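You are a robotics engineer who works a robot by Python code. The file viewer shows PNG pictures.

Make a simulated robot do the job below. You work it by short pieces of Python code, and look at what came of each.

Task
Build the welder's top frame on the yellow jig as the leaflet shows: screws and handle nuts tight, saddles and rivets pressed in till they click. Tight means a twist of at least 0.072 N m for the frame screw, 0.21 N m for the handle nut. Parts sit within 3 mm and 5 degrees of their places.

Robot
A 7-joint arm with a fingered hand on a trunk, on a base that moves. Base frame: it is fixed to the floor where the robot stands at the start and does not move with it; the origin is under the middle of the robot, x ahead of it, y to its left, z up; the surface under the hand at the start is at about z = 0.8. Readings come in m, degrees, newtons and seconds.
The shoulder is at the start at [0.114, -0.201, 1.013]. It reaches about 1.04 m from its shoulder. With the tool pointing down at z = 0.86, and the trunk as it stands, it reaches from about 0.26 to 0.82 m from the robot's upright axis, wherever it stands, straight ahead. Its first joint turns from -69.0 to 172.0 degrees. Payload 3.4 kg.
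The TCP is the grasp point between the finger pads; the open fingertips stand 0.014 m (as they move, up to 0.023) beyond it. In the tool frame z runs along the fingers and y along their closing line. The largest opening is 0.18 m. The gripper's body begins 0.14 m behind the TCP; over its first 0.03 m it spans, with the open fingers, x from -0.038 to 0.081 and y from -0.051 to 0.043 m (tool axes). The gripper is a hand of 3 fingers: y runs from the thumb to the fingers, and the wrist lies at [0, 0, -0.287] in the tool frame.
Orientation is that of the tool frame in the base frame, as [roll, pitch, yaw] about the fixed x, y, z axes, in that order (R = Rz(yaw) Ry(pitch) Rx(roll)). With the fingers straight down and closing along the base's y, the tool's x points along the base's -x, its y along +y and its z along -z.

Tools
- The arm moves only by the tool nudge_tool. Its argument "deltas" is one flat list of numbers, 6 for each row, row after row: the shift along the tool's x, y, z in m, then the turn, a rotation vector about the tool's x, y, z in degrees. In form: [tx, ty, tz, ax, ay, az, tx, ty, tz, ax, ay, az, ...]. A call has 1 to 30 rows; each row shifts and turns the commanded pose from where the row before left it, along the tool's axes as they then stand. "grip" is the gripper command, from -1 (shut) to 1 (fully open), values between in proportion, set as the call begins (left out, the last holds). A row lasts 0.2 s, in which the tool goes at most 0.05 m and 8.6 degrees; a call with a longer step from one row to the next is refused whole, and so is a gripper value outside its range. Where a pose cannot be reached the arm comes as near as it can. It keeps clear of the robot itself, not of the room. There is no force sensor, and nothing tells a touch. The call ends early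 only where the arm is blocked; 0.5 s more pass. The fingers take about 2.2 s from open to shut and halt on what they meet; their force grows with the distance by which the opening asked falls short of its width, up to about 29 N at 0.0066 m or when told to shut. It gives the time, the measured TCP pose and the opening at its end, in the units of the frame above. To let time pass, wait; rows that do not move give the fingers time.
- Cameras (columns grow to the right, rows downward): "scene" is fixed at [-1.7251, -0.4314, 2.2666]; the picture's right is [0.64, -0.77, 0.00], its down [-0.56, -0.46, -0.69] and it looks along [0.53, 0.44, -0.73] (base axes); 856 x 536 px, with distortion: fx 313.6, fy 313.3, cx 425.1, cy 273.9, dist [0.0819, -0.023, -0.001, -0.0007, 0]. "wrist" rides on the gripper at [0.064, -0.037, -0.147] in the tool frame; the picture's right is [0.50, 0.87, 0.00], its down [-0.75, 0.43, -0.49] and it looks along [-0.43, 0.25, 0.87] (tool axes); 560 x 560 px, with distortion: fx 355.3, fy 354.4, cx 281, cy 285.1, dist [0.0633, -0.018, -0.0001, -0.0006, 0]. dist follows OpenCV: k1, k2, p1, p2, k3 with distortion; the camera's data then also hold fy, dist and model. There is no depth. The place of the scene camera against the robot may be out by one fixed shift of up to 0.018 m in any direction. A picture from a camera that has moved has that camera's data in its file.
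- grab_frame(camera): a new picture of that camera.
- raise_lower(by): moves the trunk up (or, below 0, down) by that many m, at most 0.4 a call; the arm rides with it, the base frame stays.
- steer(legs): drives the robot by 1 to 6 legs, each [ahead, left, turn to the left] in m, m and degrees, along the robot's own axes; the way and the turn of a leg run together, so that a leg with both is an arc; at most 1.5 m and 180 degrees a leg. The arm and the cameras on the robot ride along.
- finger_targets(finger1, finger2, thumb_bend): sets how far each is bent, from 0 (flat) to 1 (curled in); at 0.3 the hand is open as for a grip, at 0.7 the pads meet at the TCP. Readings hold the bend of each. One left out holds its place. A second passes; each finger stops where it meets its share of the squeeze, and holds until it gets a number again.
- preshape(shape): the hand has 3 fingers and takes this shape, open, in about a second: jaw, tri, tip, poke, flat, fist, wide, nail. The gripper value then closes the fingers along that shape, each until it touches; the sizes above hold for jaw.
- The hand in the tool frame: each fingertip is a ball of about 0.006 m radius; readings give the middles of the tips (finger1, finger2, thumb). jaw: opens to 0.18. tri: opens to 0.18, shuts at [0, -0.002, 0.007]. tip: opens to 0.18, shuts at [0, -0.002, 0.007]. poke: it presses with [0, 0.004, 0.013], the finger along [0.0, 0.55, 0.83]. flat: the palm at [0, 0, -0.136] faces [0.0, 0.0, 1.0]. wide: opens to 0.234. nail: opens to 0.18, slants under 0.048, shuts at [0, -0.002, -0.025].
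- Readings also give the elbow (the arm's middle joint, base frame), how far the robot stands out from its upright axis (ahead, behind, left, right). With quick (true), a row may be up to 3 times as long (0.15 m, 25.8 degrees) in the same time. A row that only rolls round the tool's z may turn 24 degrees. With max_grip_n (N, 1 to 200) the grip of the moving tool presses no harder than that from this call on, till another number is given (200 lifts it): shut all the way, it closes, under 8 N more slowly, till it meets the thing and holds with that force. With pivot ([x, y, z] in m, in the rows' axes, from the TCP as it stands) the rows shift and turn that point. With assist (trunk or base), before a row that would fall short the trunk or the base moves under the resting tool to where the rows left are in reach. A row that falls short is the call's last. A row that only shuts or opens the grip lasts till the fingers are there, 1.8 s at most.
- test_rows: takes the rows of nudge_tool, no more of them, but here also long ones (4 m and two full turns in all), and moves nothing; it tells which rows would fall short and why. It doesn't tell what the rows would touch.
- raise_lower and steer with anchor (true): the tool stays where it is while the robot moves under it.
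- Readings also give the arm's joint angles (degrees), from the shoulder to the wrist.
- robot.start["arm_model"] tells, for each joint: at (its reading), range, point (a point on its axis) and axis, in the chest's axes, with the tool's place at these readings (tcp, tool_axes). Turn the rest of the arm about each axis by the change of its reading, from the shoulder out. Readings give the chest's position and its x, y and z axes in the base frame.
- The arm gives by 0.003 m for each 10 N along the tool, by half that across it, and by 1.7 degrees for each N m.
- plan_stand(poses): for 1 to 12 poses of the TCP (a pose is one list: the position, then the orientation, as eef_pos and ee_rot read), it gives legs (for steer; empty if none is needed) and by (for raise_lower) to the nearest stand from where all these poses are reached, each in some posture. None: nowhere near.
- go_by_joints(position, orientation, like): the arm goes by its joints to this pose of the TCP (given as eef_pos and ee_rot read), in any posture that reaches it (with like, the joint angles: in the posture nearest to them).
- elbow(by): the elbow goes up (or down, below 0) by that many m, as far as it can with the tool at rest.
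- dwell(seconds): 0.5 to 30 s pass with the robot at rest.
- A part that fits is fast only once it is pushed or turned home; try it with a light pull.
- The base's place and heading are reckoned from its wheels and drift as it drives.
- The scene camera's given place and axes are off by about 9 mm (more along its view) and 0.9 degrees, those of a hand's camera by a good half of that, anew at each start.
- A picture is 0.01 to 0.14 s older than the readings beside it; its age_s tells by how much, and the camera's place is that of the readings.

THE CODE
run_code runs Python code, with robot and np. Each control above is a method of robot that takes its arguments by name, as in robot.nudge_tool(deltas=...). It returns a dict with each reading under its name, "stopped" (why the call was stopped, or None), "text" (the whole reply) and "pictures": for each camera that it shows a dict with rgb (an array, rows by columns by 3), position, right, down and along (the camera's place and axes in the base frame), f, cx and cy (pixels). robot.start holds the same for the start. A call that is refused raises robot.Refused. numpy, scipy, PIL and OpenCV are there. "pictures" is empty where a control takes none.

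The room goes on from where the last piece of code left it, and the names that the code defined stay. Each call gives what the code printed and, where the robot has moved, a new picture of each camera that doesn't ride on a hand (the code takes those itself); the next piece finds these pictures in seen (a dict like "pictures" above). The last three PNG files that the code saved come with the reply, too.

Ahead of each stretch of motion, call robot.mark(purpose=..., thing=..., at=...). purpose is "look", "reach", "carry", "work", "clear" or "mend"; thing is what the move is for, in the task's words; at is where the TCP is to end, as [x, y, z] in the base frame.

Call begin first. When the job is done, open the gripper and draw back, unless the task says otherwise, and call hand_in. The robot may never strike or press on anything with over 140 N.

Request:
begin()

```text
The code runs in /workdir/runs/start0.
time: 0.0
eef_pos: [0.5047, -0.1427, 1.0734]
ee_rot: [180.0, -0.1, 180.0]
gripper_width: 0.18
shape: jaw
bend: [0.3, 0.3, 0.3]
fingertips: [[0.0831, 0.048, 0.0072], [-0.0827, 0.0485, 0.0064], [0.0005, -0.0961, 0.0068]]
joint angles: [144.5, 40.5, -86.3, 91.1, -60.1, 115.2, 148.3]
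elbow: [0.3665, -0.4279, 1.1995]
trunk travel left (down, up): [-0.125, 0.417]
robot x, y, heading: [0.0005, 0.0003, -0.2]
stands out: [0.616, 0.255, 0.235, 0.506]
chest position: [0.1004, -0.0054, 1.0194]
chest axes: [[0.9468, 0.0013, -0.3218], [0.0, 1.0, 0.004], [0.3218, -0.0038, 0.9468]]
at 0 s; pictures: scene
```

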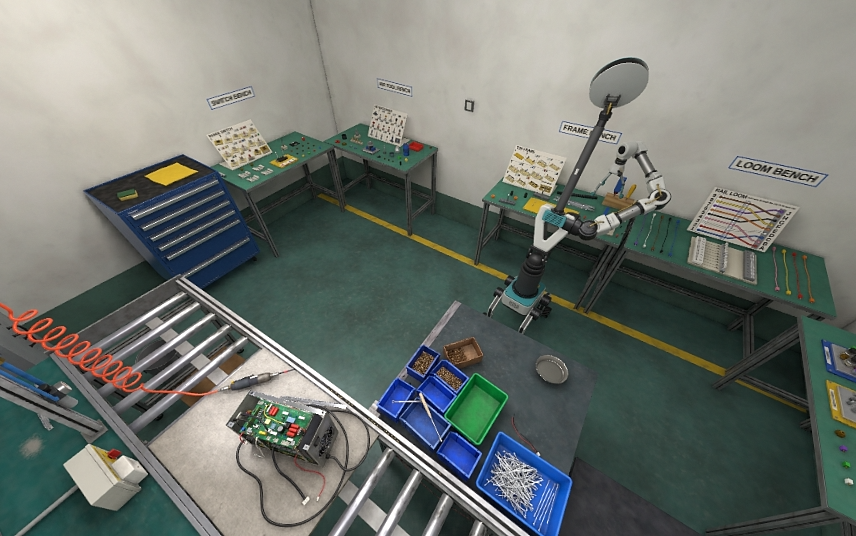

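```python
from PIL import Image
import cv2
print(robot.start.keys())
print(robot.start['arm_model'])
r=robot.grab_frame(camera='wrist')
print(r['text'])
p=r['pictures']['wrist']
print({k:v for k,v in p.items() if k!='rgb'})
Image.fromarray(p['rgb']).resize((1120,1120),Image.LANCZOS).save('w0.png')
s=robot.start['pictures']['scene']
print({k:v for k,v in s.items() if k!='rgb'})
Image.fromarray(s['rgb']).crop((470,120,690,270)).resize((1320,900),Image.LANCZOS).save('s0.png')
```

```text
dict_keys(['stopped', 'text', 'time', 'eef_pos', 'ee_rot', 'gripper_width', 'shape', 'bend', 'fingertips', 'joint angles', 'elbow', 'trunk travel left (down, up)', 'robot x, y, heading', 'stands out', 'chest position', 'chest axes', 'pictures', 'arm_model'])
{'at': [144.51, 40.48, -86.27, 91.11, -60.1, 115.18, 148.31], 'range': [[-66.0, 170.0], [-23.0, 147.0], [-147.0, 147.0], [2.0, 144.0], [-164.0, 164.0], [-115.0, 115.0], [-172.0, 172.0]], 'point': [[0.0149, -0.122, -0.0001], [0.0148, -0.1969, 0.0002], [0.0653, -0.2717, 0.0722], [0.1936, -0.4216, 0.2584], [0.2434, -0.3541, 0.3415], [0.2656, -0.1325, 0.4562], [0.2835, -0.1329, 0.4041]], 'axis': [[-0.0013, -1.0, 0.0038], [0.817, -0.0032, -0.5766], [0.4378, -0.6474, 0.6239], [-0.8397, -0.0464, 0.5411], [0.3128, 0.7731, 0.5518], [-0.8034, 0.5252, -0.2805], [0.3254, -0.0072, -0.9455]], 'slides': [False, False, False, False, False, False, False], 'tcp': [0.3591, -0.1345, 0.1846], 'tool_axes': [[-0.9456, 0.0, -0.3255], [0.0023, 1.0, -0.0068], [0.3254, -0.0072, -0.9455]]}
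taken
{'position': array([ 0.4404, -0.1806,  1.2201]), 'right': array([-0.5001,  0.866 ,  0.0033]), 'down': array([0.7541, 0.4336, 0.4933]), 'along': array([ 0.4258,  0.2492, -0.8699]), 'f': 355.3, 'cx': 281.0, 'cy': 285.1, 'fy': 354.4, 'dist': array([ 0.0633, -0.018 , -0.0001, -0.0006,  0.    ]), 'model': 'radial', 'age_s': 0.028}
{'position': array([-1.7251, -0.4314,  2.2666]), 'right': array([ 0.6357, -0.7719,  0.    ]), 'down': array([-0.5597, -0.461 , -0.6886]), 'along': array([ 0.5316,  0.4378, -0.7251]), 'f': 313.6, 'cx': 425.1, 'cy': 273.9, 'fy': 313.3, 'dist': array([ 0.0819, -0.023 , -0.001 , -0.0007,  0.    ]), 'model': 'radial', 'age_s': 0.09}
at 0 s; pictures: w0.png, s0.png
```

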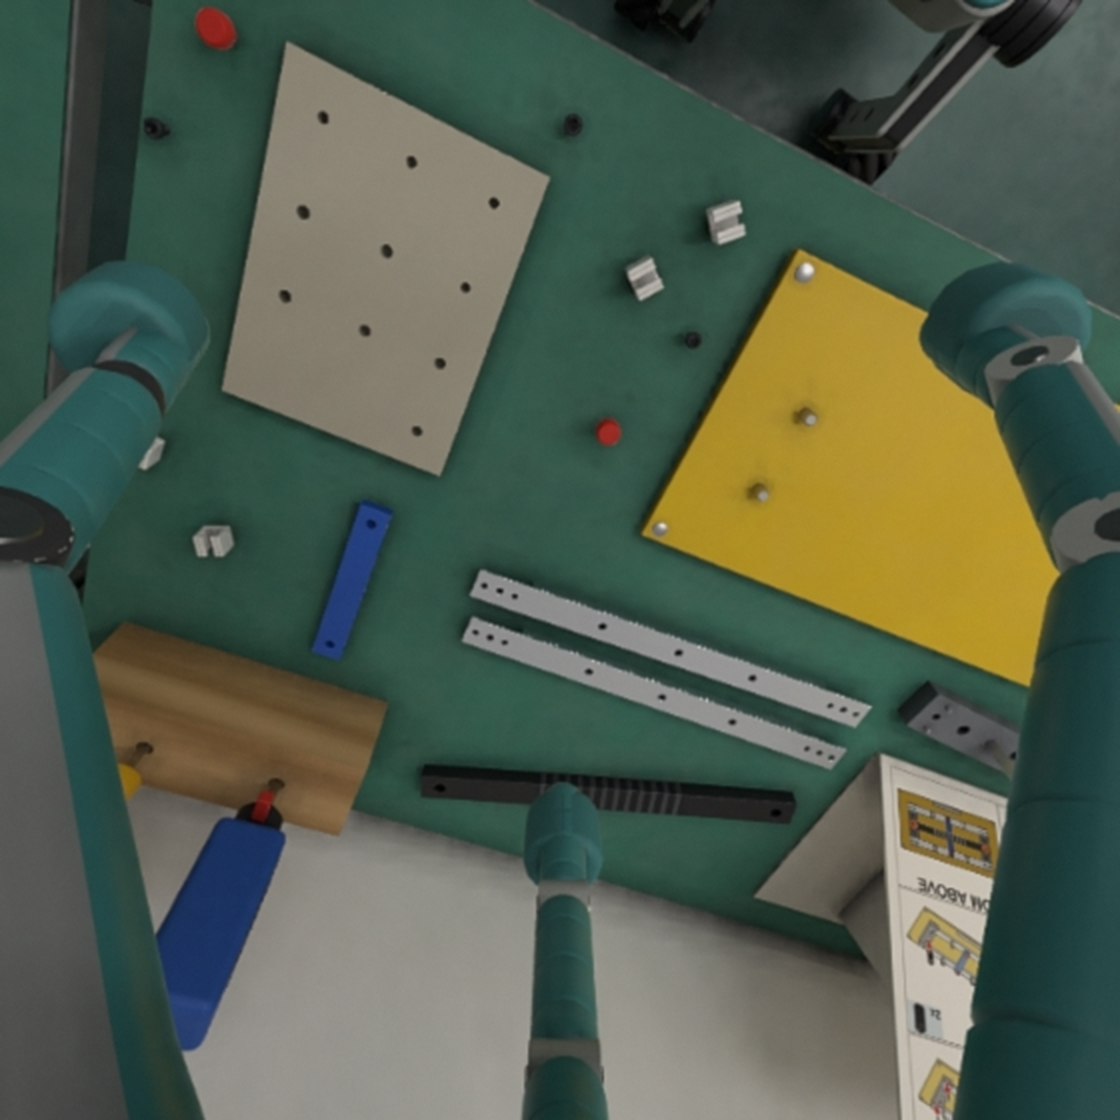

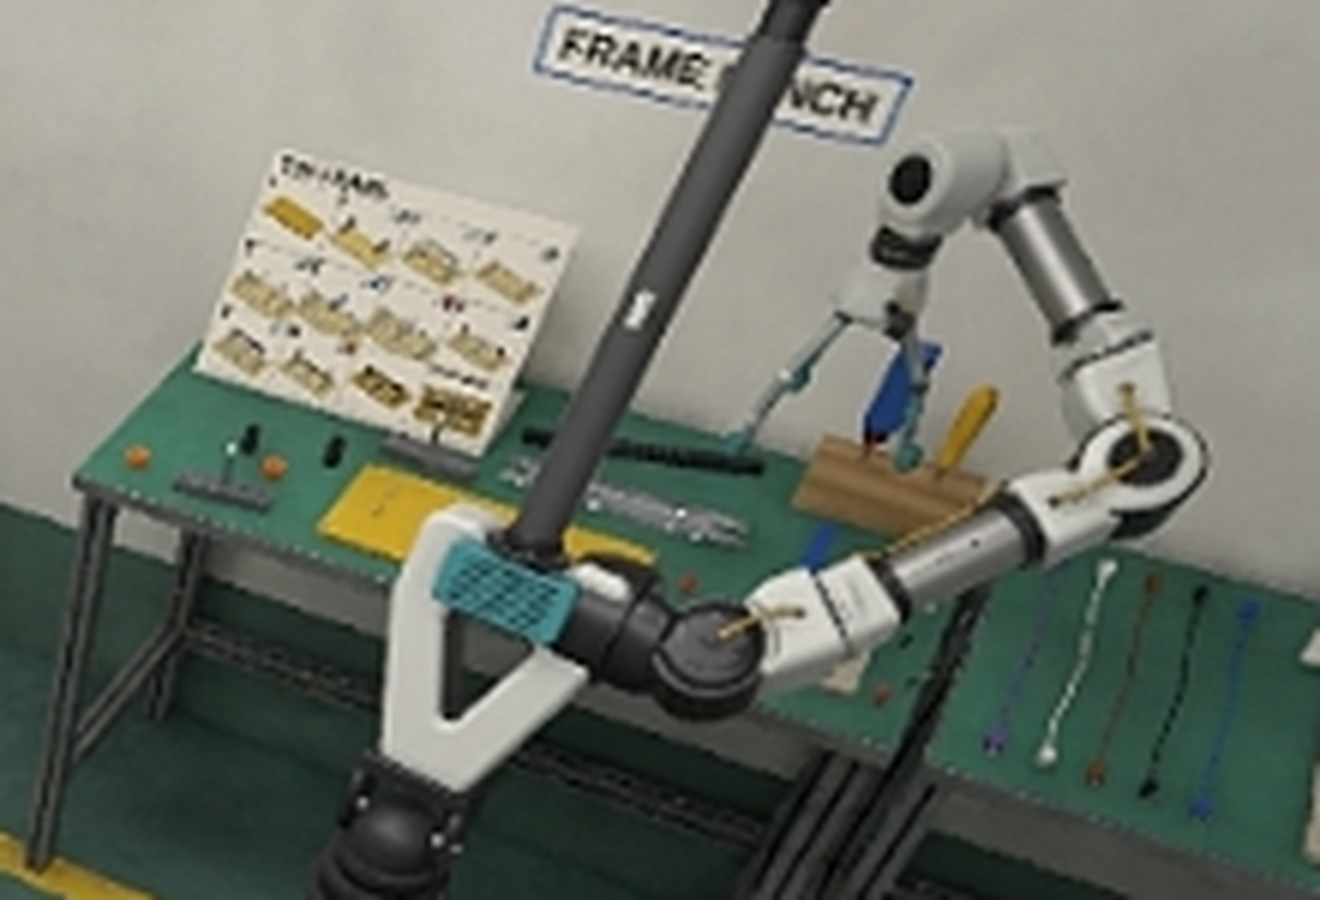

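```python
from scipy.spatial.transform import Rotation as Rot, Slerp
import pickle, os
np.set_printoptions(precision=4,suppress=True,linewidth=150)
def Rm(e): return Rot.from_euler('xyz',e,degrees=True).as_matrix()
def eul(R): return Rot.from_matrix(R).as_euler('xyz',degrees=True)
def KD(p):
    K=np.array([[p['f'],0,p['cx']],[0,p['fy'],p['cy']],[0,0,1]]);return K,np.array(p['dist'],float)
def camR(p):
    M=np.array([p['right'],p['down'],p['along']],float)
    U,_,V=np.linalg.svd(M);return U@V
def proj(p,P):
    P=np.atleast_2d(np.array(P,float)); c=(P-np.array(p['position']))@camR(p).T
    x=c[:,0]/c[:,2];y=c[:,1]/c[:,2];k1,k2,p1,p2,k3=p['dist'];r2=x*x+y*y
    d=1+k1*r2+k2*r2*r2
    xd=x*d+2*p1*x*y+p2*(r2+2*x*x);yd=y*d+p1*(r2+2*y*y)+2*p2*x*y
    o=np.stack([p['f']*xd+p['cx'],p['fy']*yd+p['cy']],1)
    o[(c[:,2]<=0)|(r2>3)]=-1e4
    return o
def ray(p,uv):
    K,D=KD(p);uv=np.array(uv,float).reshape(-1,1,2)
    n=cv2.undistortPointsIter(uv,K,D,None,None,(3,50,1e-9)).reshape(-1,2)
    d=np.c_[n,np.ones(len(n))]@camR(p);return d/np.linalg.norm(d,axis=1)[:,None]
def onz(p,uv,z):
    d=ray(p,uv);o=np.array(p['position']);t=(z-o[2])/d[:,2];return o+d*t[:,None]
def tri(obs):
    A=np.zeros((3,3));b=np.zeros(3)
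    for p,uv in obs:
        d=ray(p,uv)[0];M=np.eye(3)-np.outer(d,d);A+=M;b+=M@np.array(p['position'])
    X=np.linalg.solve(A,b)
    return X,[np.round(proj(p,X)[0]-uv,1) for p,uv in obs]
def top(p,x0,x1,y0,y1,z,res=0.0005,grid=0.05,name=None):
    # picture up = +x, left = +y
    xs=np.arange(x1,x0,-res);ys=np.arange(y1,y0,-res)
    Y,X=np.meshgrid(ys,xs);uv=proj(p,np.c_[X.ravel(),Y.ravel(),np.full(X.size,z)]).reshape(len(xs),len(ys),2).astype(np.float32)
    im=cv2.remap(p['rgb'],uv[...,0],uv[...,1],cv2.INTER_CUBIC)
    im=np.ascontiguousarray(im)
    if grid:
        for g in np.arange(np.ceil(x0/grid-1e-6),np.floor(x1/grid+1e-6)+1)*grid:
            r_=int(round((x1-g)/res));cv2.line(im,(0,r_),(12,r_),(255,255,0),1);cv2.putText(im,'%.3f'%g,(14,r_+4),0,0.4,(255,255,0),1)
            for h in np.arange(np.ceil(y0/grid-1e-6),np.floor(y1/grid+1e-6)+1)*grid:
                c_=int(round((y1-h)/res));cv2.drawMarker(im,(c_,r_),(255,0,255),cv2.MARKER_CROSS,5,1)
        for h in np.arange(np.ceil(y0/grid-1e-6),np.floor(y1/grid+1e-6)+1)*grid:
            c_=int(round((y1-h)/res));cv2.line(im,(c_,0),(c_,12),(255,255,0),1);cv2.putText(im,'%.3f'%h,(c_-20,24),0,0.4,(255,255,0),1)
    if name: Image.fromarray(im).save(name)
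    return im
W0=p
top(W0,0.3,0.9,-0.5,0.3,0.8,res=0.0006,name='t0.png');
S0=s
top(S0,0.2,1.0,-0.6,0.9,0.8,res=0.0012,grid=0.1,name='t1.png');
```

```text
at 0 s; pictures: t0.png, t1.png
```

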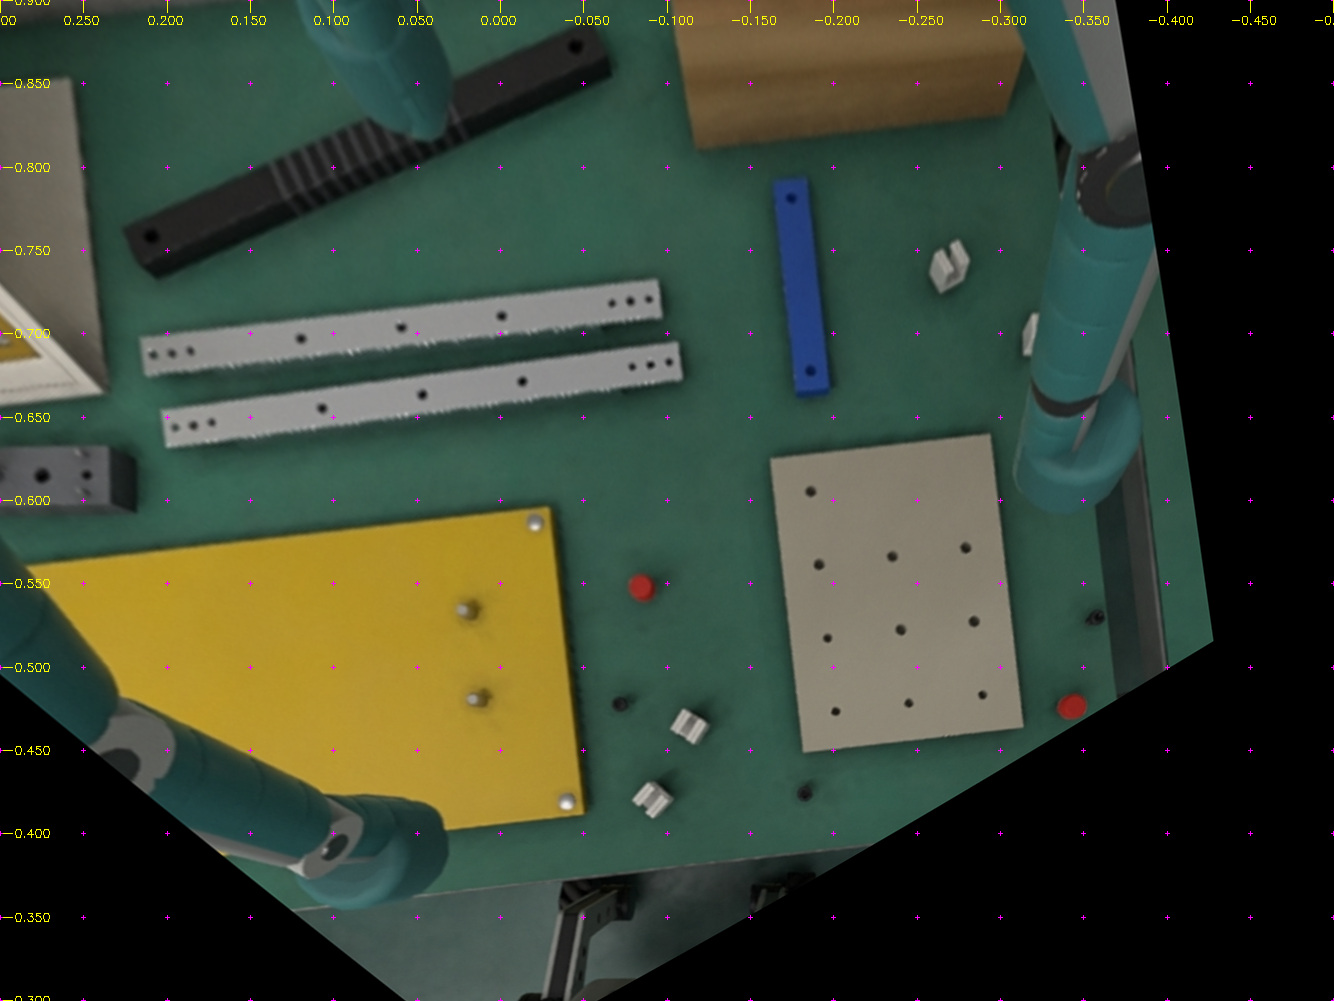

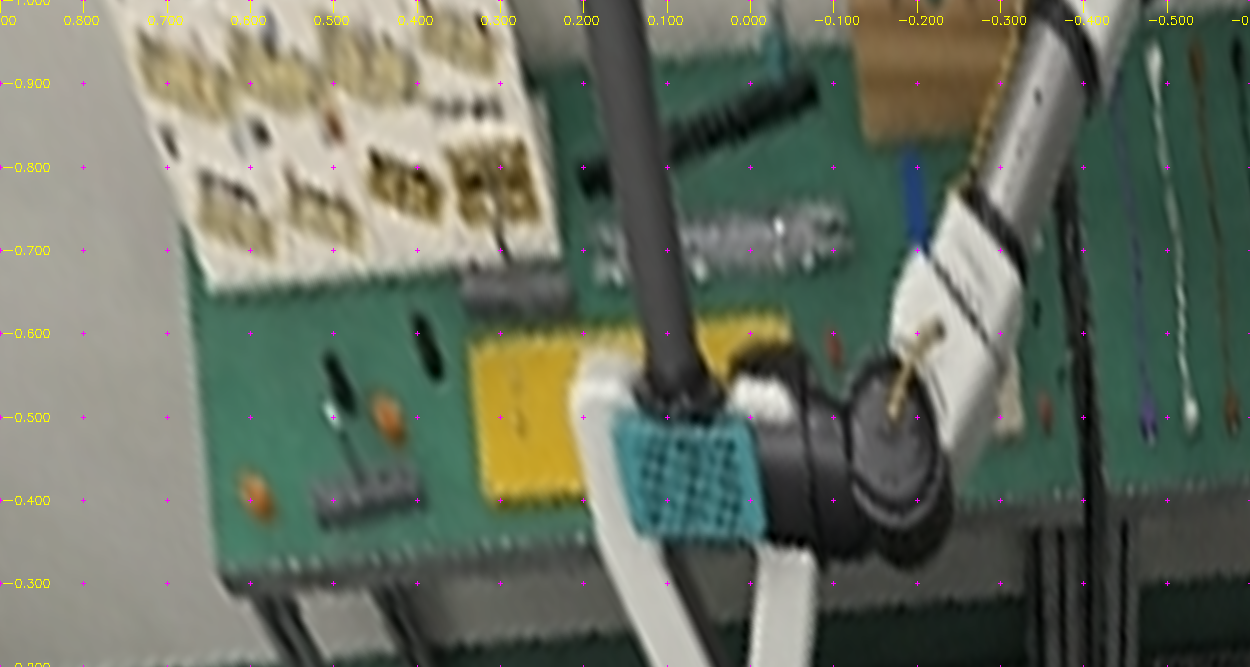

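```python
ST=dict(robot.start)
def cur(): return np.array(ST['eef_pos'],float),Rm(ST['ee_rot'])
CMD=list(cur())
def upd(r):
    for k,v in r.items():
        if k!='pictures': ST[k]=v
    return r
def mkrows(wps,start=None,v=0.045,w=8.0,wz=20.0):
    p0,R0=start if start is not None else CMD
    rows=[]
    for wp in wps:
        p1,R1=np.array(wp[0],float),wp[1]
        vv=wp[2] if len(wp)>2 else v
        if R1 is None: R1=R0
        rv=Rot.from_matrix(R0.T@R1).as_rotvec();ang=np.degrees(np.linalg.norm(rv))
        n=max(1,int(np.ceil(np.linalg.norm(p1-p0)/vv-1e-9)),int(np.ceil(ang/w-1e-9)))
        Rk=R0
        for i in range(n):
            rows.append(np.r_[Rk.T@(p1-p0)/n,np.degrees(rv)/n]);Rk=Rk@Rot.from_rotvec(rv/n).as_matrix()
        p0,R0=p1,R1
    return np.array(rows),(p0,R0)
def apply(rows,start):
    p,R=start;p=p.copy()
    for r in rows:
        p=p+R@r[:3];R=R@Rot.from_rotvec(np.radians(r[3:])).as_matrix()
    return [p,R]
def test(wps,start=None):
    rows,_=mkrows(wps,start,v=0.2,w=30)
    r=robot.test_rows(deltas=[float(x) for x in rows.ravel()]);print(r['text']);return r
CAM_T=np.array([0.064,-0.037,-0.147])
p0,R0=cur()
CAM_R=camR(W0)@R0   # rows: right, down, along in tool axes
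print(CAM_R,R0.T@(W0['position']-p0))
# leaflet
br=onz(S0,[(549.5,196),(502.5,181.5)],0.8);print(br)
for z in (1.0,1.05,1.1): print(z,onz(S0,[(566,158),(516,144.5)],z))
print(onz(W0,[(441,377),(378,448)],0.8))
```

```text
[[ 0.5001  0.866  -0.0024]
 [-0.7532  0.4336 -0.4946]
 [-0.4273  0.2492  0.8691]] [ 0.0646 -0.0379 -0.1466]
[[0.6894 0.2246 0.8   ]
 [0.6515 0.6416 0.8   ]]
1.0 [[0.9661 0.2738 1.    ]
 [0.9411 0.7178 1.    ]]
1.05 [[0.8599 0.2459 1.05  ]
 [0.8359 0.6724 1.05  ]]
1.1 [[0.7536 0.2181 1.1   ]
 [0.7306 0.627  1.1   ]]
[[0.6648 0.2407 0.8   ]
 [0.8519 0.2607 0.8   ]]
at 0 s; pictures: none, as the robot has not moved
```

```python
from scipy.optimize import least_squares
AM=robot.start['arm_model']
qa=np.array(AM['at']);QR=np.array(AM['range']);PT=np.array(AM['point']);AX=np.array(AM['axis']);AX/=np.linalg.norm(AX,axis=1)[:,None]
def fk_c(q):
    R=np.eye(3);t=np.zeros(3);pts=[]
    for i in range(7):
        Ri=Rot.from_rotvec(AX[i]*np.radians(q[i]-qa[i])).as_matrix()
        pts.append(R@PT[i]+t)
        t=R@(PT[i]-Ri@PT[i])+t;R=R@Ri
    return R@np.array(AM['tcp'])+t,R@np.array(AM['tool_axes']).T,np.array(pts)
def chest(): return np.array(ST['chest position']),np.array(ST['chest axes']).T
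def fk(q,ch=None):
    c,C=ch if ch is not None else chest();p,R,pts=fk_c(q);return c+C@p,C@R,pts@C.T+c
print(fk(ST['joint angles'])[:2])
def ik(p,R,q0=None,ch=None,m=3):
    q0=np.array(ST['joint angles'] if q0 is None else q0,float)
    lo,hi=QR[:,0]+m,QR[:,1]-m
    q0=np.clip(q0,lo+.01,hi-.01)
    def f(q):
        a,B,_=fk(q,ch);return np.r_[(a-p)*1000,np.degrees(Rot.from_matrix(B@R.T).as_rotvec())*3,(q-q0)*0.003]
    s=least_squares(f,q0,bounds=(lo,hi),max_nfev=60)
    return s.x,np.linalg.norm(s.fun[:6])
def down(yaw,tilt=0,tdir=0):
    # yaw 0 = start orientation (fingers at +y, thumb at -y); tilt leans the fingers toward azimuth tdir
    R=Rot.from_euler('z',yaw,degrees=True).as_matrix()@np.diag([-1.,1,-1])
    a=np.radians(tdir)
    return Rot.from_rotvec(np.radians(tilt)*np.array([np.sin(a),-np.cos(a),0])).as_matrix()@R
def lookpose(cam,target,up=(0,0,1)):
    a=np.array(target,float)-cam;a/=np.linalg.norm(a)
    d=np.array(up,float)-a*(a@np.array(up,float));d/=np.linalg.norm(d) # picture 'down' = world up
    r=np.cross(d,a);R=np.array([r,d,a]).T@CAM_R
    U,_,V=np.linalg.svd(R);R=U@V
    return np.array(cam)-R@CAM_T,R
c,C=chest()
LC=np.array([0.725,0.455,0.927]);LN=np.array([-0.846,-0.085,0.526]);LU=np.array([-0.099,0.995,0])
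for sh in ([0,0.25,0],[0.06,0.25,0],[0.06,0.3,0]):
    ch=(c+sh,C);print(sh)
    for nm,(pp,RR) in dict(lf=lookpose(LC+LN*0.24+LU*0.1,LC+LU*0.1),nut=([0.39,0.59,0.82],down(40)),nut0=([0.39,0.59,0.82],down(0)),riv=([0.476,-0.343,0.82],down(0)),jig=([0.48,0.14,0.82],down(0)),jig90=([0.48,0.14,0.82],down(90)),jigm90=([0.48,0.14,0.82],down(-90)),drv=([0.87,-0.17,1.0],down(0)),drv2=([0.88,-0.27,1.0],down(0)),hd=([0.81,0.08,0.82],down(110)),hd2=([0.81,0.08,0.82],down(-70))).items():
        q,e=ik(np.array(pp),RR,ch=ch);print(' ',nm,np.round(q),round(e,1))
```

```text
(array([ 0.4999, -0.1404,  1.0779]), array([[-1.    ,  0.0005,  0.0031],
       [ 0.0005,  1.    , -0.0035],
       [-0.0032, -0.0035, -0.9999]]))
[0, 0.25, 0]
  lf [ 161.  -20. -133.   63.  -34.   58.  169.] 17.5
  nut [127. -20. -94.  74. -70.  81. 143.] 14.4
  nut0 [ 144.  -20. -111.   78.  -43.   64.  169.] 22.9
  riv [132.  92. -98.  86. -92. 105.  83.] 0.0
  jig [126.  46. -96. 117. -76.  90. 160.] 0.0
  jig90 [121.  46. -90. 117. -78.  94.  71.] 0.0
  jigm90 [ 149.   47. -144.  103.  -35.   66.  169.] 142.0
  drv [ 127.   21.  -24.    6. -161.  100.   70.] 46.3
  drv2 [ 127.   28.  -26.    6. -161.   93.   63.] 66.9
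  hd [ 119.   20. -100.   37.  -79.   94.   -3.] 0.0
  hd2 [ 131.   14. -144.   39.  -38.   82.  169.] 3.7
[0.06, 0.25, 0]
  lf [ 167.  -20. -132.   70.  -28.   57.  169.] 24.5
  nut [131. -20. -94.  83. -66.  75. 150.] 21.0
  nut0 [ 153.  -20. -113.   88.  -34.   54.  169.] 32.3
  riv [131. 101. -94.  94. -93. 109.  83.] 0.0
  jig [127.  48. -95. 127. -75.  90. 168.] 0.0
  jig90 [121.  48. -88. 127. -77.  94.  80.] 0.0
  jigm90 [ 150.   53. -144.  112.  -37.   66.  169.] 156.5
  drv [ 128.   23.  -26.    6. -161.  109.   68.] 18.2
  drv2 [ 129.   29.  -27.    6. -161.  102.   62.] 40.2
  hd [120.  31. -97.  60. -81.  94.   9.] 0.0
  hd2 [ 137.   21. -144.   56.  -39.   78.  169.] 22.4
[0.06, 0.3, 0]
  lf [ 167.  -16. -132.   74.  -31.   59.  169.] 25.9
  nut [129. -19. -91.  86. -70.  84. 153.] 0.0
  nut0 [ 160.  -20. -116.   93.  -29.   54.  169.] 11.3
  riv [131. 100. -93.  86. -96. 108.  75.] 0.0
  jig [128.  57. -96. 128. -75.  92. 161.] 0.0
  jig90 [122.  57. -89. 128. -77.  95.  72.] 0.0
  jigm90 [ 152.   62. -144.  111.  -44.   72.  169.] 151.1
  drv [ 129.   26.  -27.    6. -161.  107.   65.] 26.3
  drv2 [ 129.   32.  -28.    6. -161.   99.   58.] 50.8
  hd [120.  35. -98.  60. -81.  94.   4.] 0.0
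  hd2 [ 139.   26. -144.   58.  -43.   78.  169.] 14.5
at 0 s; pictures: none, as the robot has not moved
```

```python
PICS={}
def snap(name,save=True,scale=2):
    r=robot.grab_frame(camera='wrist');p=dict(r['pictures']['wrist']);p['tcp']=cur()[0];p['R']=cur()[1];PICS[name]=p
    if save: Image.fromarray(p['rgb']).resize((560*scale,560*scale),Image.LANCZOS).save(name+'.png')
    return p
def brief(r):
    print('t',r.get('time'),'pos',r.get('eef_pos'),'rot',r.get('ee_rot'),'w',r.get('gripper_width'),'q',r.get('joint angles'),'stop',r.get('stopped'))
W0['tcp'],W0['R']=cur();PICS['w0']=W0
robot.mark(purpose='look',thing='leaflet',at=[0.555,0.18,1.073])
r=upd(robot.steer(legs=[[0.05,0.32,0]]));print(r['text']);CMD=list(cur())
p=snap('w1')
top(p,0.3,0.9,-0.15,0.65,0.8,res=0.0006,name='t0.png');
```

```text
time: 2.4
eef_pos: [0.5546, 0.1744, 1.0725]
ee_rot: [179.7, -0.1, 179.8]
gripper_width: 0.18
shape: jaw
bend: [0.3, 0.3, 0.3]
fingertips: [[0.0831, 0.048, 0.0072], [-0.0827, 0.0485, 0.0064], [0.0005, -0.0961, 0.0068]]
joint angles: [144.4, 41.0, -86.2, 91.3, -60.1, 115.2, 148.0]
elbow: [0.4131, -0.1094, 1.1968]
trunk travel left (down, up): [-0.125, 0.417]
robot x, y, heading: [0.0473, 0.3212, -0.1]
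stands out: [0.616, 0.262, 0.249, 0.509]
chest position: [0.1498, 0.3175, 1.0187]
chest axes: [[0.9468, -0.001, -0.3219], [0.0024, 1.0, 0.004], [0.3219, -0.0046, 0.9468]]
at 2 s; pictures: scene, w1.png, t0.png
```

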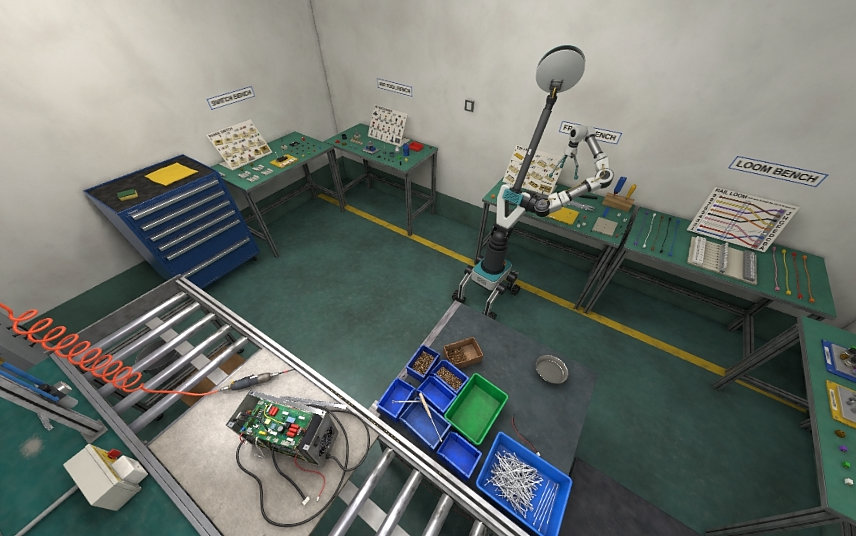

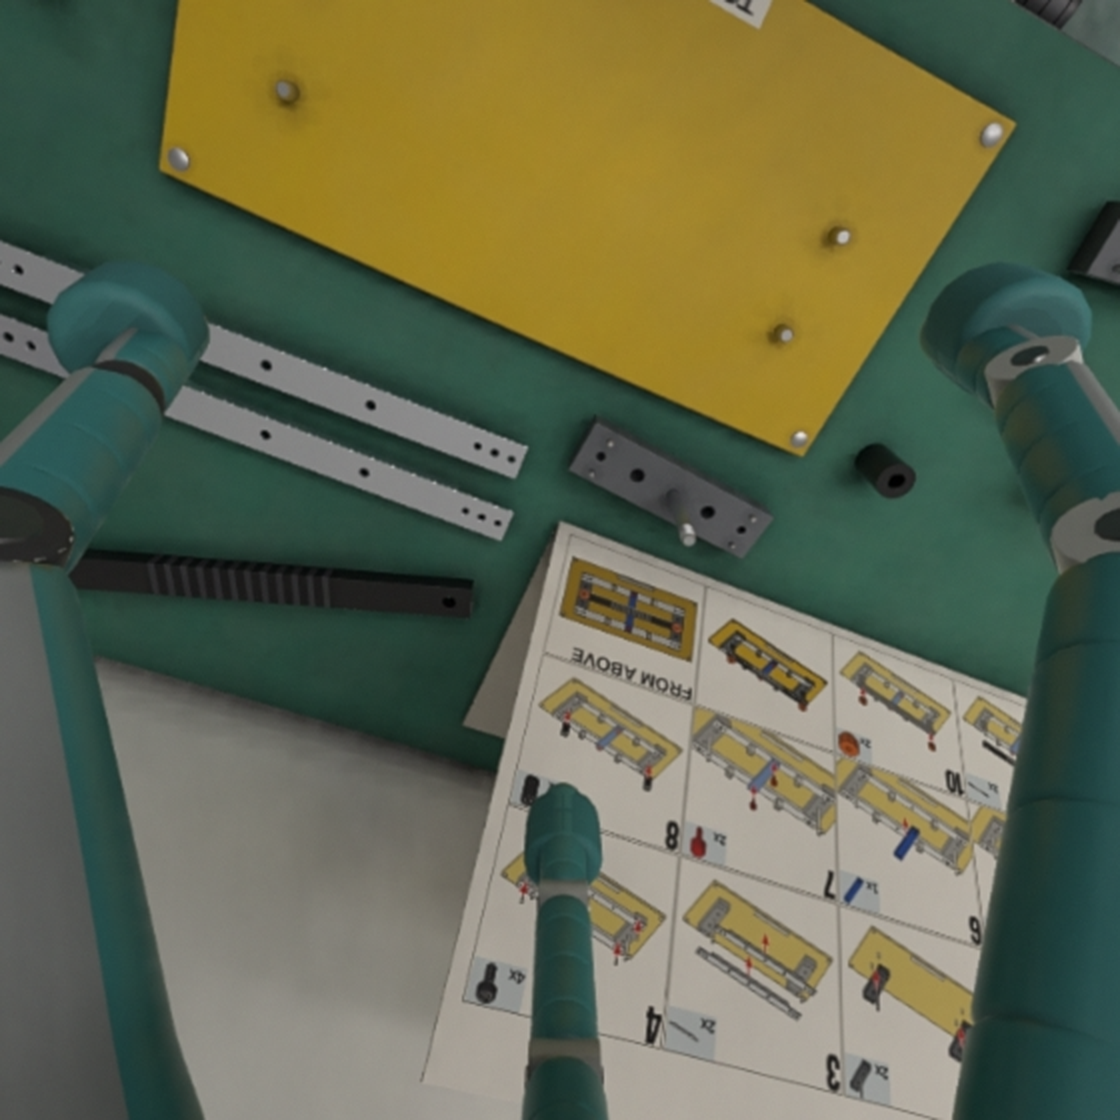

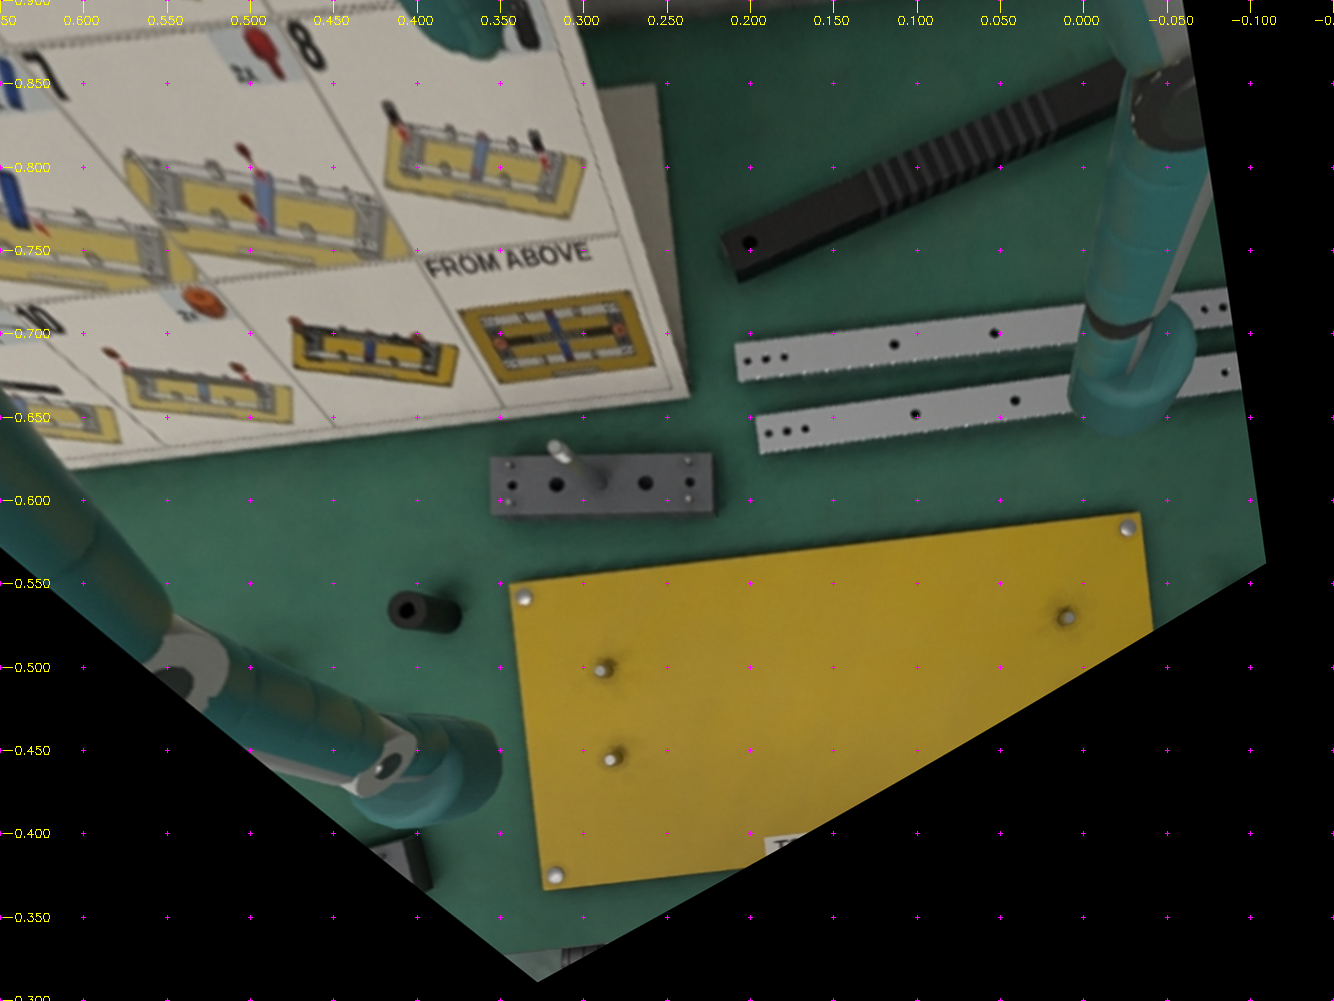

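```python
p=PICS['w1']
B=onz(p,[(279.5,261),(512.5,348.5)],0.8);print(B)
LU=(B[1]-B[0]);LU/=np.linalg.norm(LU)
d=ray(p,[(210.5,540.5)])[0];t=((B[0]-p['position'])@LU)/(d@LU);T=p['position']+t*d;print(T,np.linalg.norm(T-B[0]))
LV=(T-B[0])/np.linalg.norm(T-B[0]);LN=np.cross(LV,LU);print(LU,LV,LN)
LB=B[0];LH=np.linalg.norm(T-B[0]);LW=0.42
mask=np.ones((560,560),np.uint8)
for poly in ([(0,240),(25,190),(22,150),(60,128),(95,140),(107,170),(85,205),(42,290),(102,560),(0,560)],[(262,560),(264,440),(260,410),(280,388),(303,415),(298,450),(305,560)],[(560,200),(548,150),(510,128),(470,140),(458,170),(495,200),(528,280),(505,330),(478,560),(560,560)]):
    cv2.fillPoly(mask,[np.array(poly)],0)
def fakecam(pp,RR):
    M=CAM_R@RR.T;d=dict(W0);d.update(position=pp+RR@CAM_T,right=M[0],down=M[1],along=M[2]);return d
G=np.array([LB+LU*u+LV*v for u in np.linspace(0.015,0.405,14) for v in np.linspace(0.015,LH-0.04,9)])
res=[]
rng=np.random.default_rng(0)
for i in range(20000):
    RR=down(rng.uniform(-20,120),rng.uniform(0,75),rng.uniform(-20,70))
    pp=np.array([rng.uniform(0.45,0.72),rng.uniform(0.3,0.6),rng.uniform(0.92,1.15)])
    tips=pp+np.array(ST['fingertips'])@RR.T
    if ((tips-LB)@LN).min()<0.05 or tips[:,2].min()<0.92: continue
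    f=fakecam(pp,RR);uv=proj(f,G);ok=(uv>2).all(1)&(uv<557).all(1)
    vis=np.zeros(len(G));vis[ok]=mask[uv[ok,1].astype(int),uv[ok,0].astype(int)]
    a=proj(f,G+LU*0.001)-uv;b=proj(f,G+LV*0.001)-uv;ar=np.sqrt(np.abs(a[:,0]*b[:,1]-a[:,1]*b[:,0]))
    res.append(((vis*np.minimum(ar,1.5)).mean()*vis.mean()**2,vis.mean(),pp,RR))
res.sort(key=lambda x:-x[0])
n=0;cands=[]
for sc,vm,pp,RR in res[:100]:
    q,e=ik(pp,RR)
    if e<1: print(round(sc,2),round(vm,2),pp,eul(RR),RR[:,2],np.round(q));n+=1;cands.append((pp,RR))
    if n>8:break
```

```text
[[0.6632 0.2368 0.8   ]
 [0.6182 0.6079 0.8   ]]
[0.8143 0.2552 1.0564] 0.29820829647476543
[-0.1205  0.9927  0.    ] [0.5067 0.0615 0.8599] [-0.8537 -0.1036  0.5104]
1.03 0.96 [0.6169 0.3844 1.0094] [-127.7759   16.6555 -110.5738] [ 0.8017 -0.1134 -0.5869] [ 151.   11.  -93.  113. -101.   96.  128.]
1.02 0.95 [0.5945 0.3829 0.9848] [-121.6561    7.5296 -107.8406] [ 0.8314 -0.1953 -0.5203] [ 152.    4.  -95.  116. -101.  101.  129.]
1.01 0.98 [0.5887 0.3956 1.0301] [-124.0477   21.8476 -119.806 ] [ 0.8225 -0.2311 -0.5197] [155.   3. -92. 110. -97. 104. 142.]
0.99 0.97 [0.5898 0.3739 1.0055] [-138.3078   16.1368 -112.3215] [ 0.6941 -0.0606 -0.7173] [148.  16. -88. 113. -93.  96. 124.]
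0.99 0.98 [0.6338 0.3397 1.018 ] [150.2734   9.4552 169.1442] [ 0.2335  0.4601 -0.8566] [132.  41. -83.  99. -68.  77. 161.]
0.99 1.0 [0.6382 0.3624 1.0673] [-179.3685    9.5249 -177.0329] [ 0.1658 -0.0024 -0.9862] [144.  16. -90.  74. -68. 104. 148.]
0.98 0.98 [0.5422 0.4117 1.0145] [-119.0613   18.1893 -109.4818] [ 0.8746 -0.1486 -0.4615] [157.  -1. -90. 118. -98. 104. 144.]
0.97 0.97 [0.6315 0.3463 1.0131] [166.1912  16.645  179.8148] [ 0.2789  0.2378 -0.9304] [137.  31. -85.  96. -73.  87. 156.]
0.96 1.0 [0.59   0.3409 1.0451] [ 175.6832   28.5534 -172.0816] [ 0.4617  0.1402 -0.8759] [144.  30. -83. 106. -78.  91. 160.]
at 2 s; pictures: none, as the robot has not moved
```

```python
def go(wps,grip=None,v=0.045,w=8.0,pad=0,quiet=False,**kw):
    global CMD
    rows,end=mkrows(wps,v=v,w=w)
    if pad: rows=np.vstack([rows,np.zeros((pad,6))])
    return run(rows,grip,quiet,**kw)
def run(rows,grip=None,quiet=False,**kw):
    global CMD
    rows=np.array(rows,float).reshape(-1,6)
    for i in range(0,len(rows),30):
        ch=rows[i:i+30];a=dict(deltas=[float(x) for x in ch.ravel()],**kw)
        if grip is not None: a['grip']=float(np.clip(grip,-1,1))
        r=upd(robot.nudge_tool(**a))
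        CMD=apply(ch,CMD)
        if r.get('stopped'):
            print('STOPPED',r['text']);CMD=list(cur());return r
    if not quiet:
        pp,RR=cur();brief(r);print('   meas-cmd mm',np.round((pp-CMD[0])*1000,1),'deg',np.round(np.degrees(Rot.from_matrix(RR@CMD[1].T).as_rotvec()),2))
    return r
def plane(p,O,U,V,u0,u1,v0,v1,res,name=None):
    us=np.arange(u0,u1,res);vs=np.arange(v1,v0,-res);UU,VV=np.meshgrid(us,vs)
    P=O+UU.reshape(-1,1)*U+VV.reshape(-1,1)*V
    uv=proj(p,P).reshape(len(vs),len(us),2).astype(np.float32)
    im=cv2.remap(p['rgb'],uv[...,0],uv[...,1],cv2.INTER_LANCZOS4)
    if name: Image.fromarray(im).save(name)
    return im
robot.mark(purpose='look',thing='leaflet',at=[0.59,0.341,1.045])
r=go([([0.59,0.341,1.045],Rm([175.7,28.5,-172.1]))])
print(r['text'],r['pictures'].keys())
p=snap('w2')
plane(p,LB+LU*0.43,-LU,LV,0,0.44,-0.005,0.305,0.0003,'l0.png');
```

```text
t 4.3 pos [0.5886, 0.3442, 1.0453] rot [176.1, 28.4, -171.7] w 0.18 q [149.6, 29.9, -88.4, 105.7, -74.9, 87.3, 159.2] stop None
   meas-cmd mm [-1.4  3.2  0.3] deg [-0.36  0.05  0.21]
time: 4.3
eef_pos: [0.5886, 0.3442, 1.0453]
ee_rot: [176.1, 28.4, -171.7]
gripper_width: 0.18
shape: jaw
bend: [0.3, 0.3, 0.3]
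fingertips: [[0.0831, 0.048, 0.0072], [-0.0827, 0.0485, 0.0064], [0.0005, -0.0961, 0.0068]]
joint angles: [149.6, 29.9, -88.4, 105.7, -74.9, 87.3, 159.2]
elbow: [0.4263, -0.0412, 1.2452]
joints allow a turn about the tool's z of: [10.0, -330.0]
trunk travel left (down, up): [-0.125, 0.417]
robot x, y, heading: [0.0465, 0.3253, 0.0]
stands out: [0.617, 0.262, 0.25, 0.433]
chest position: [0.149, 0.3203, 1.0192]
chest axes: [[0.9468, -0.0014, -0.3218], [0.0025, 1.0, 0.003], [0.3217, -0.0036, 0.9468]] dict_keys([])
at 4 s; pictures: scene, w2.png, l0.png
```

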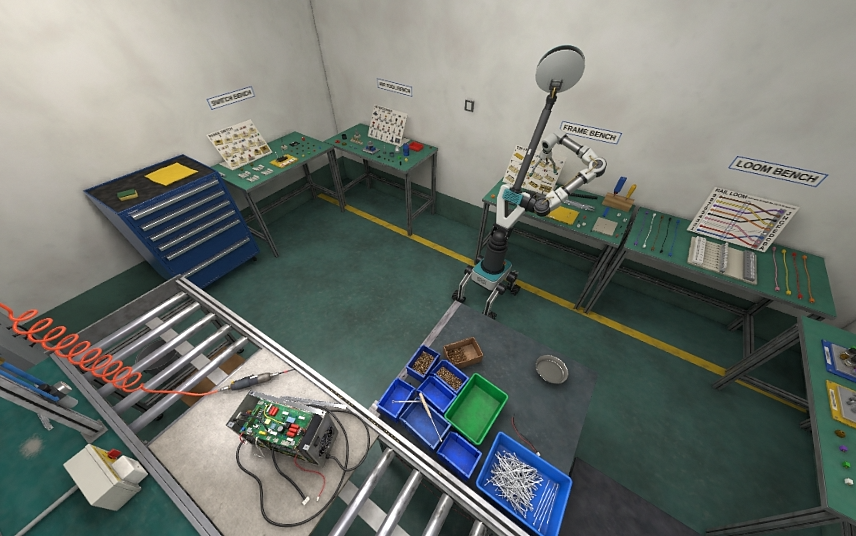

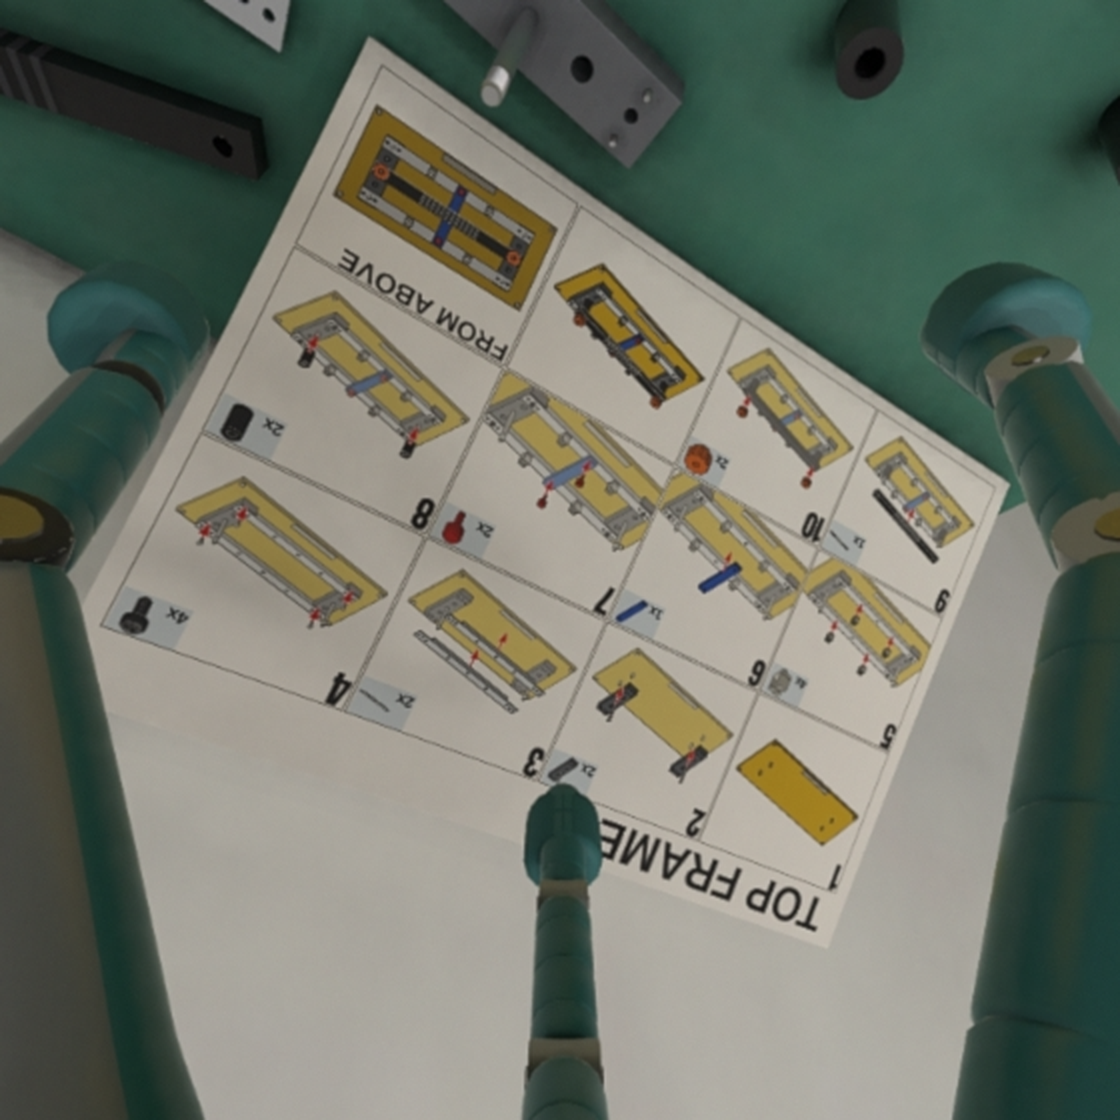

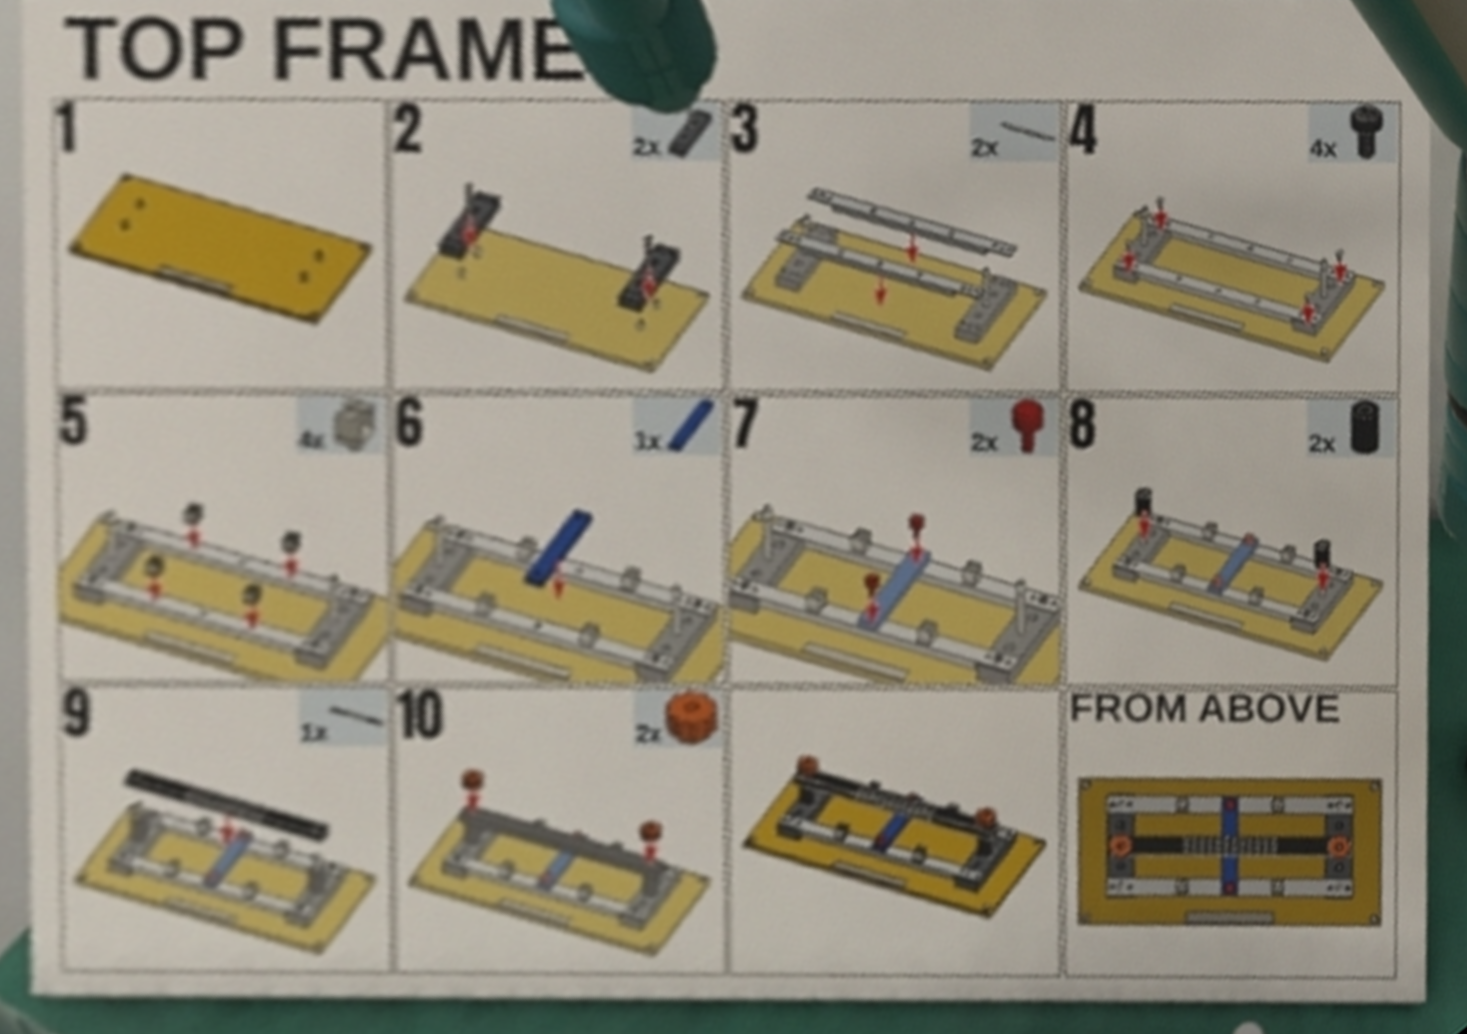

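```python
O=LB+LU*0.43
def panel(x0,x1,y0,y1,res=0.0001):
    return plane(PICS['w2'],O,-LU,LV,x0*0.0003,x1*0.0003,0.305-y1*0.0003,0.305-y0*0.0003,res)
Image.fromarray(panel(1060,1400,750,950,0.00008)).save('a.png')
Image.fromarray(panel(50,730,390,690,0.00014)).save('b.png')
Image.fromarray(panel(720,1400,95,390,0.00014)).save('c.png')
```

```text
at 4 s; pictures: a.png, b.png, c.png
```

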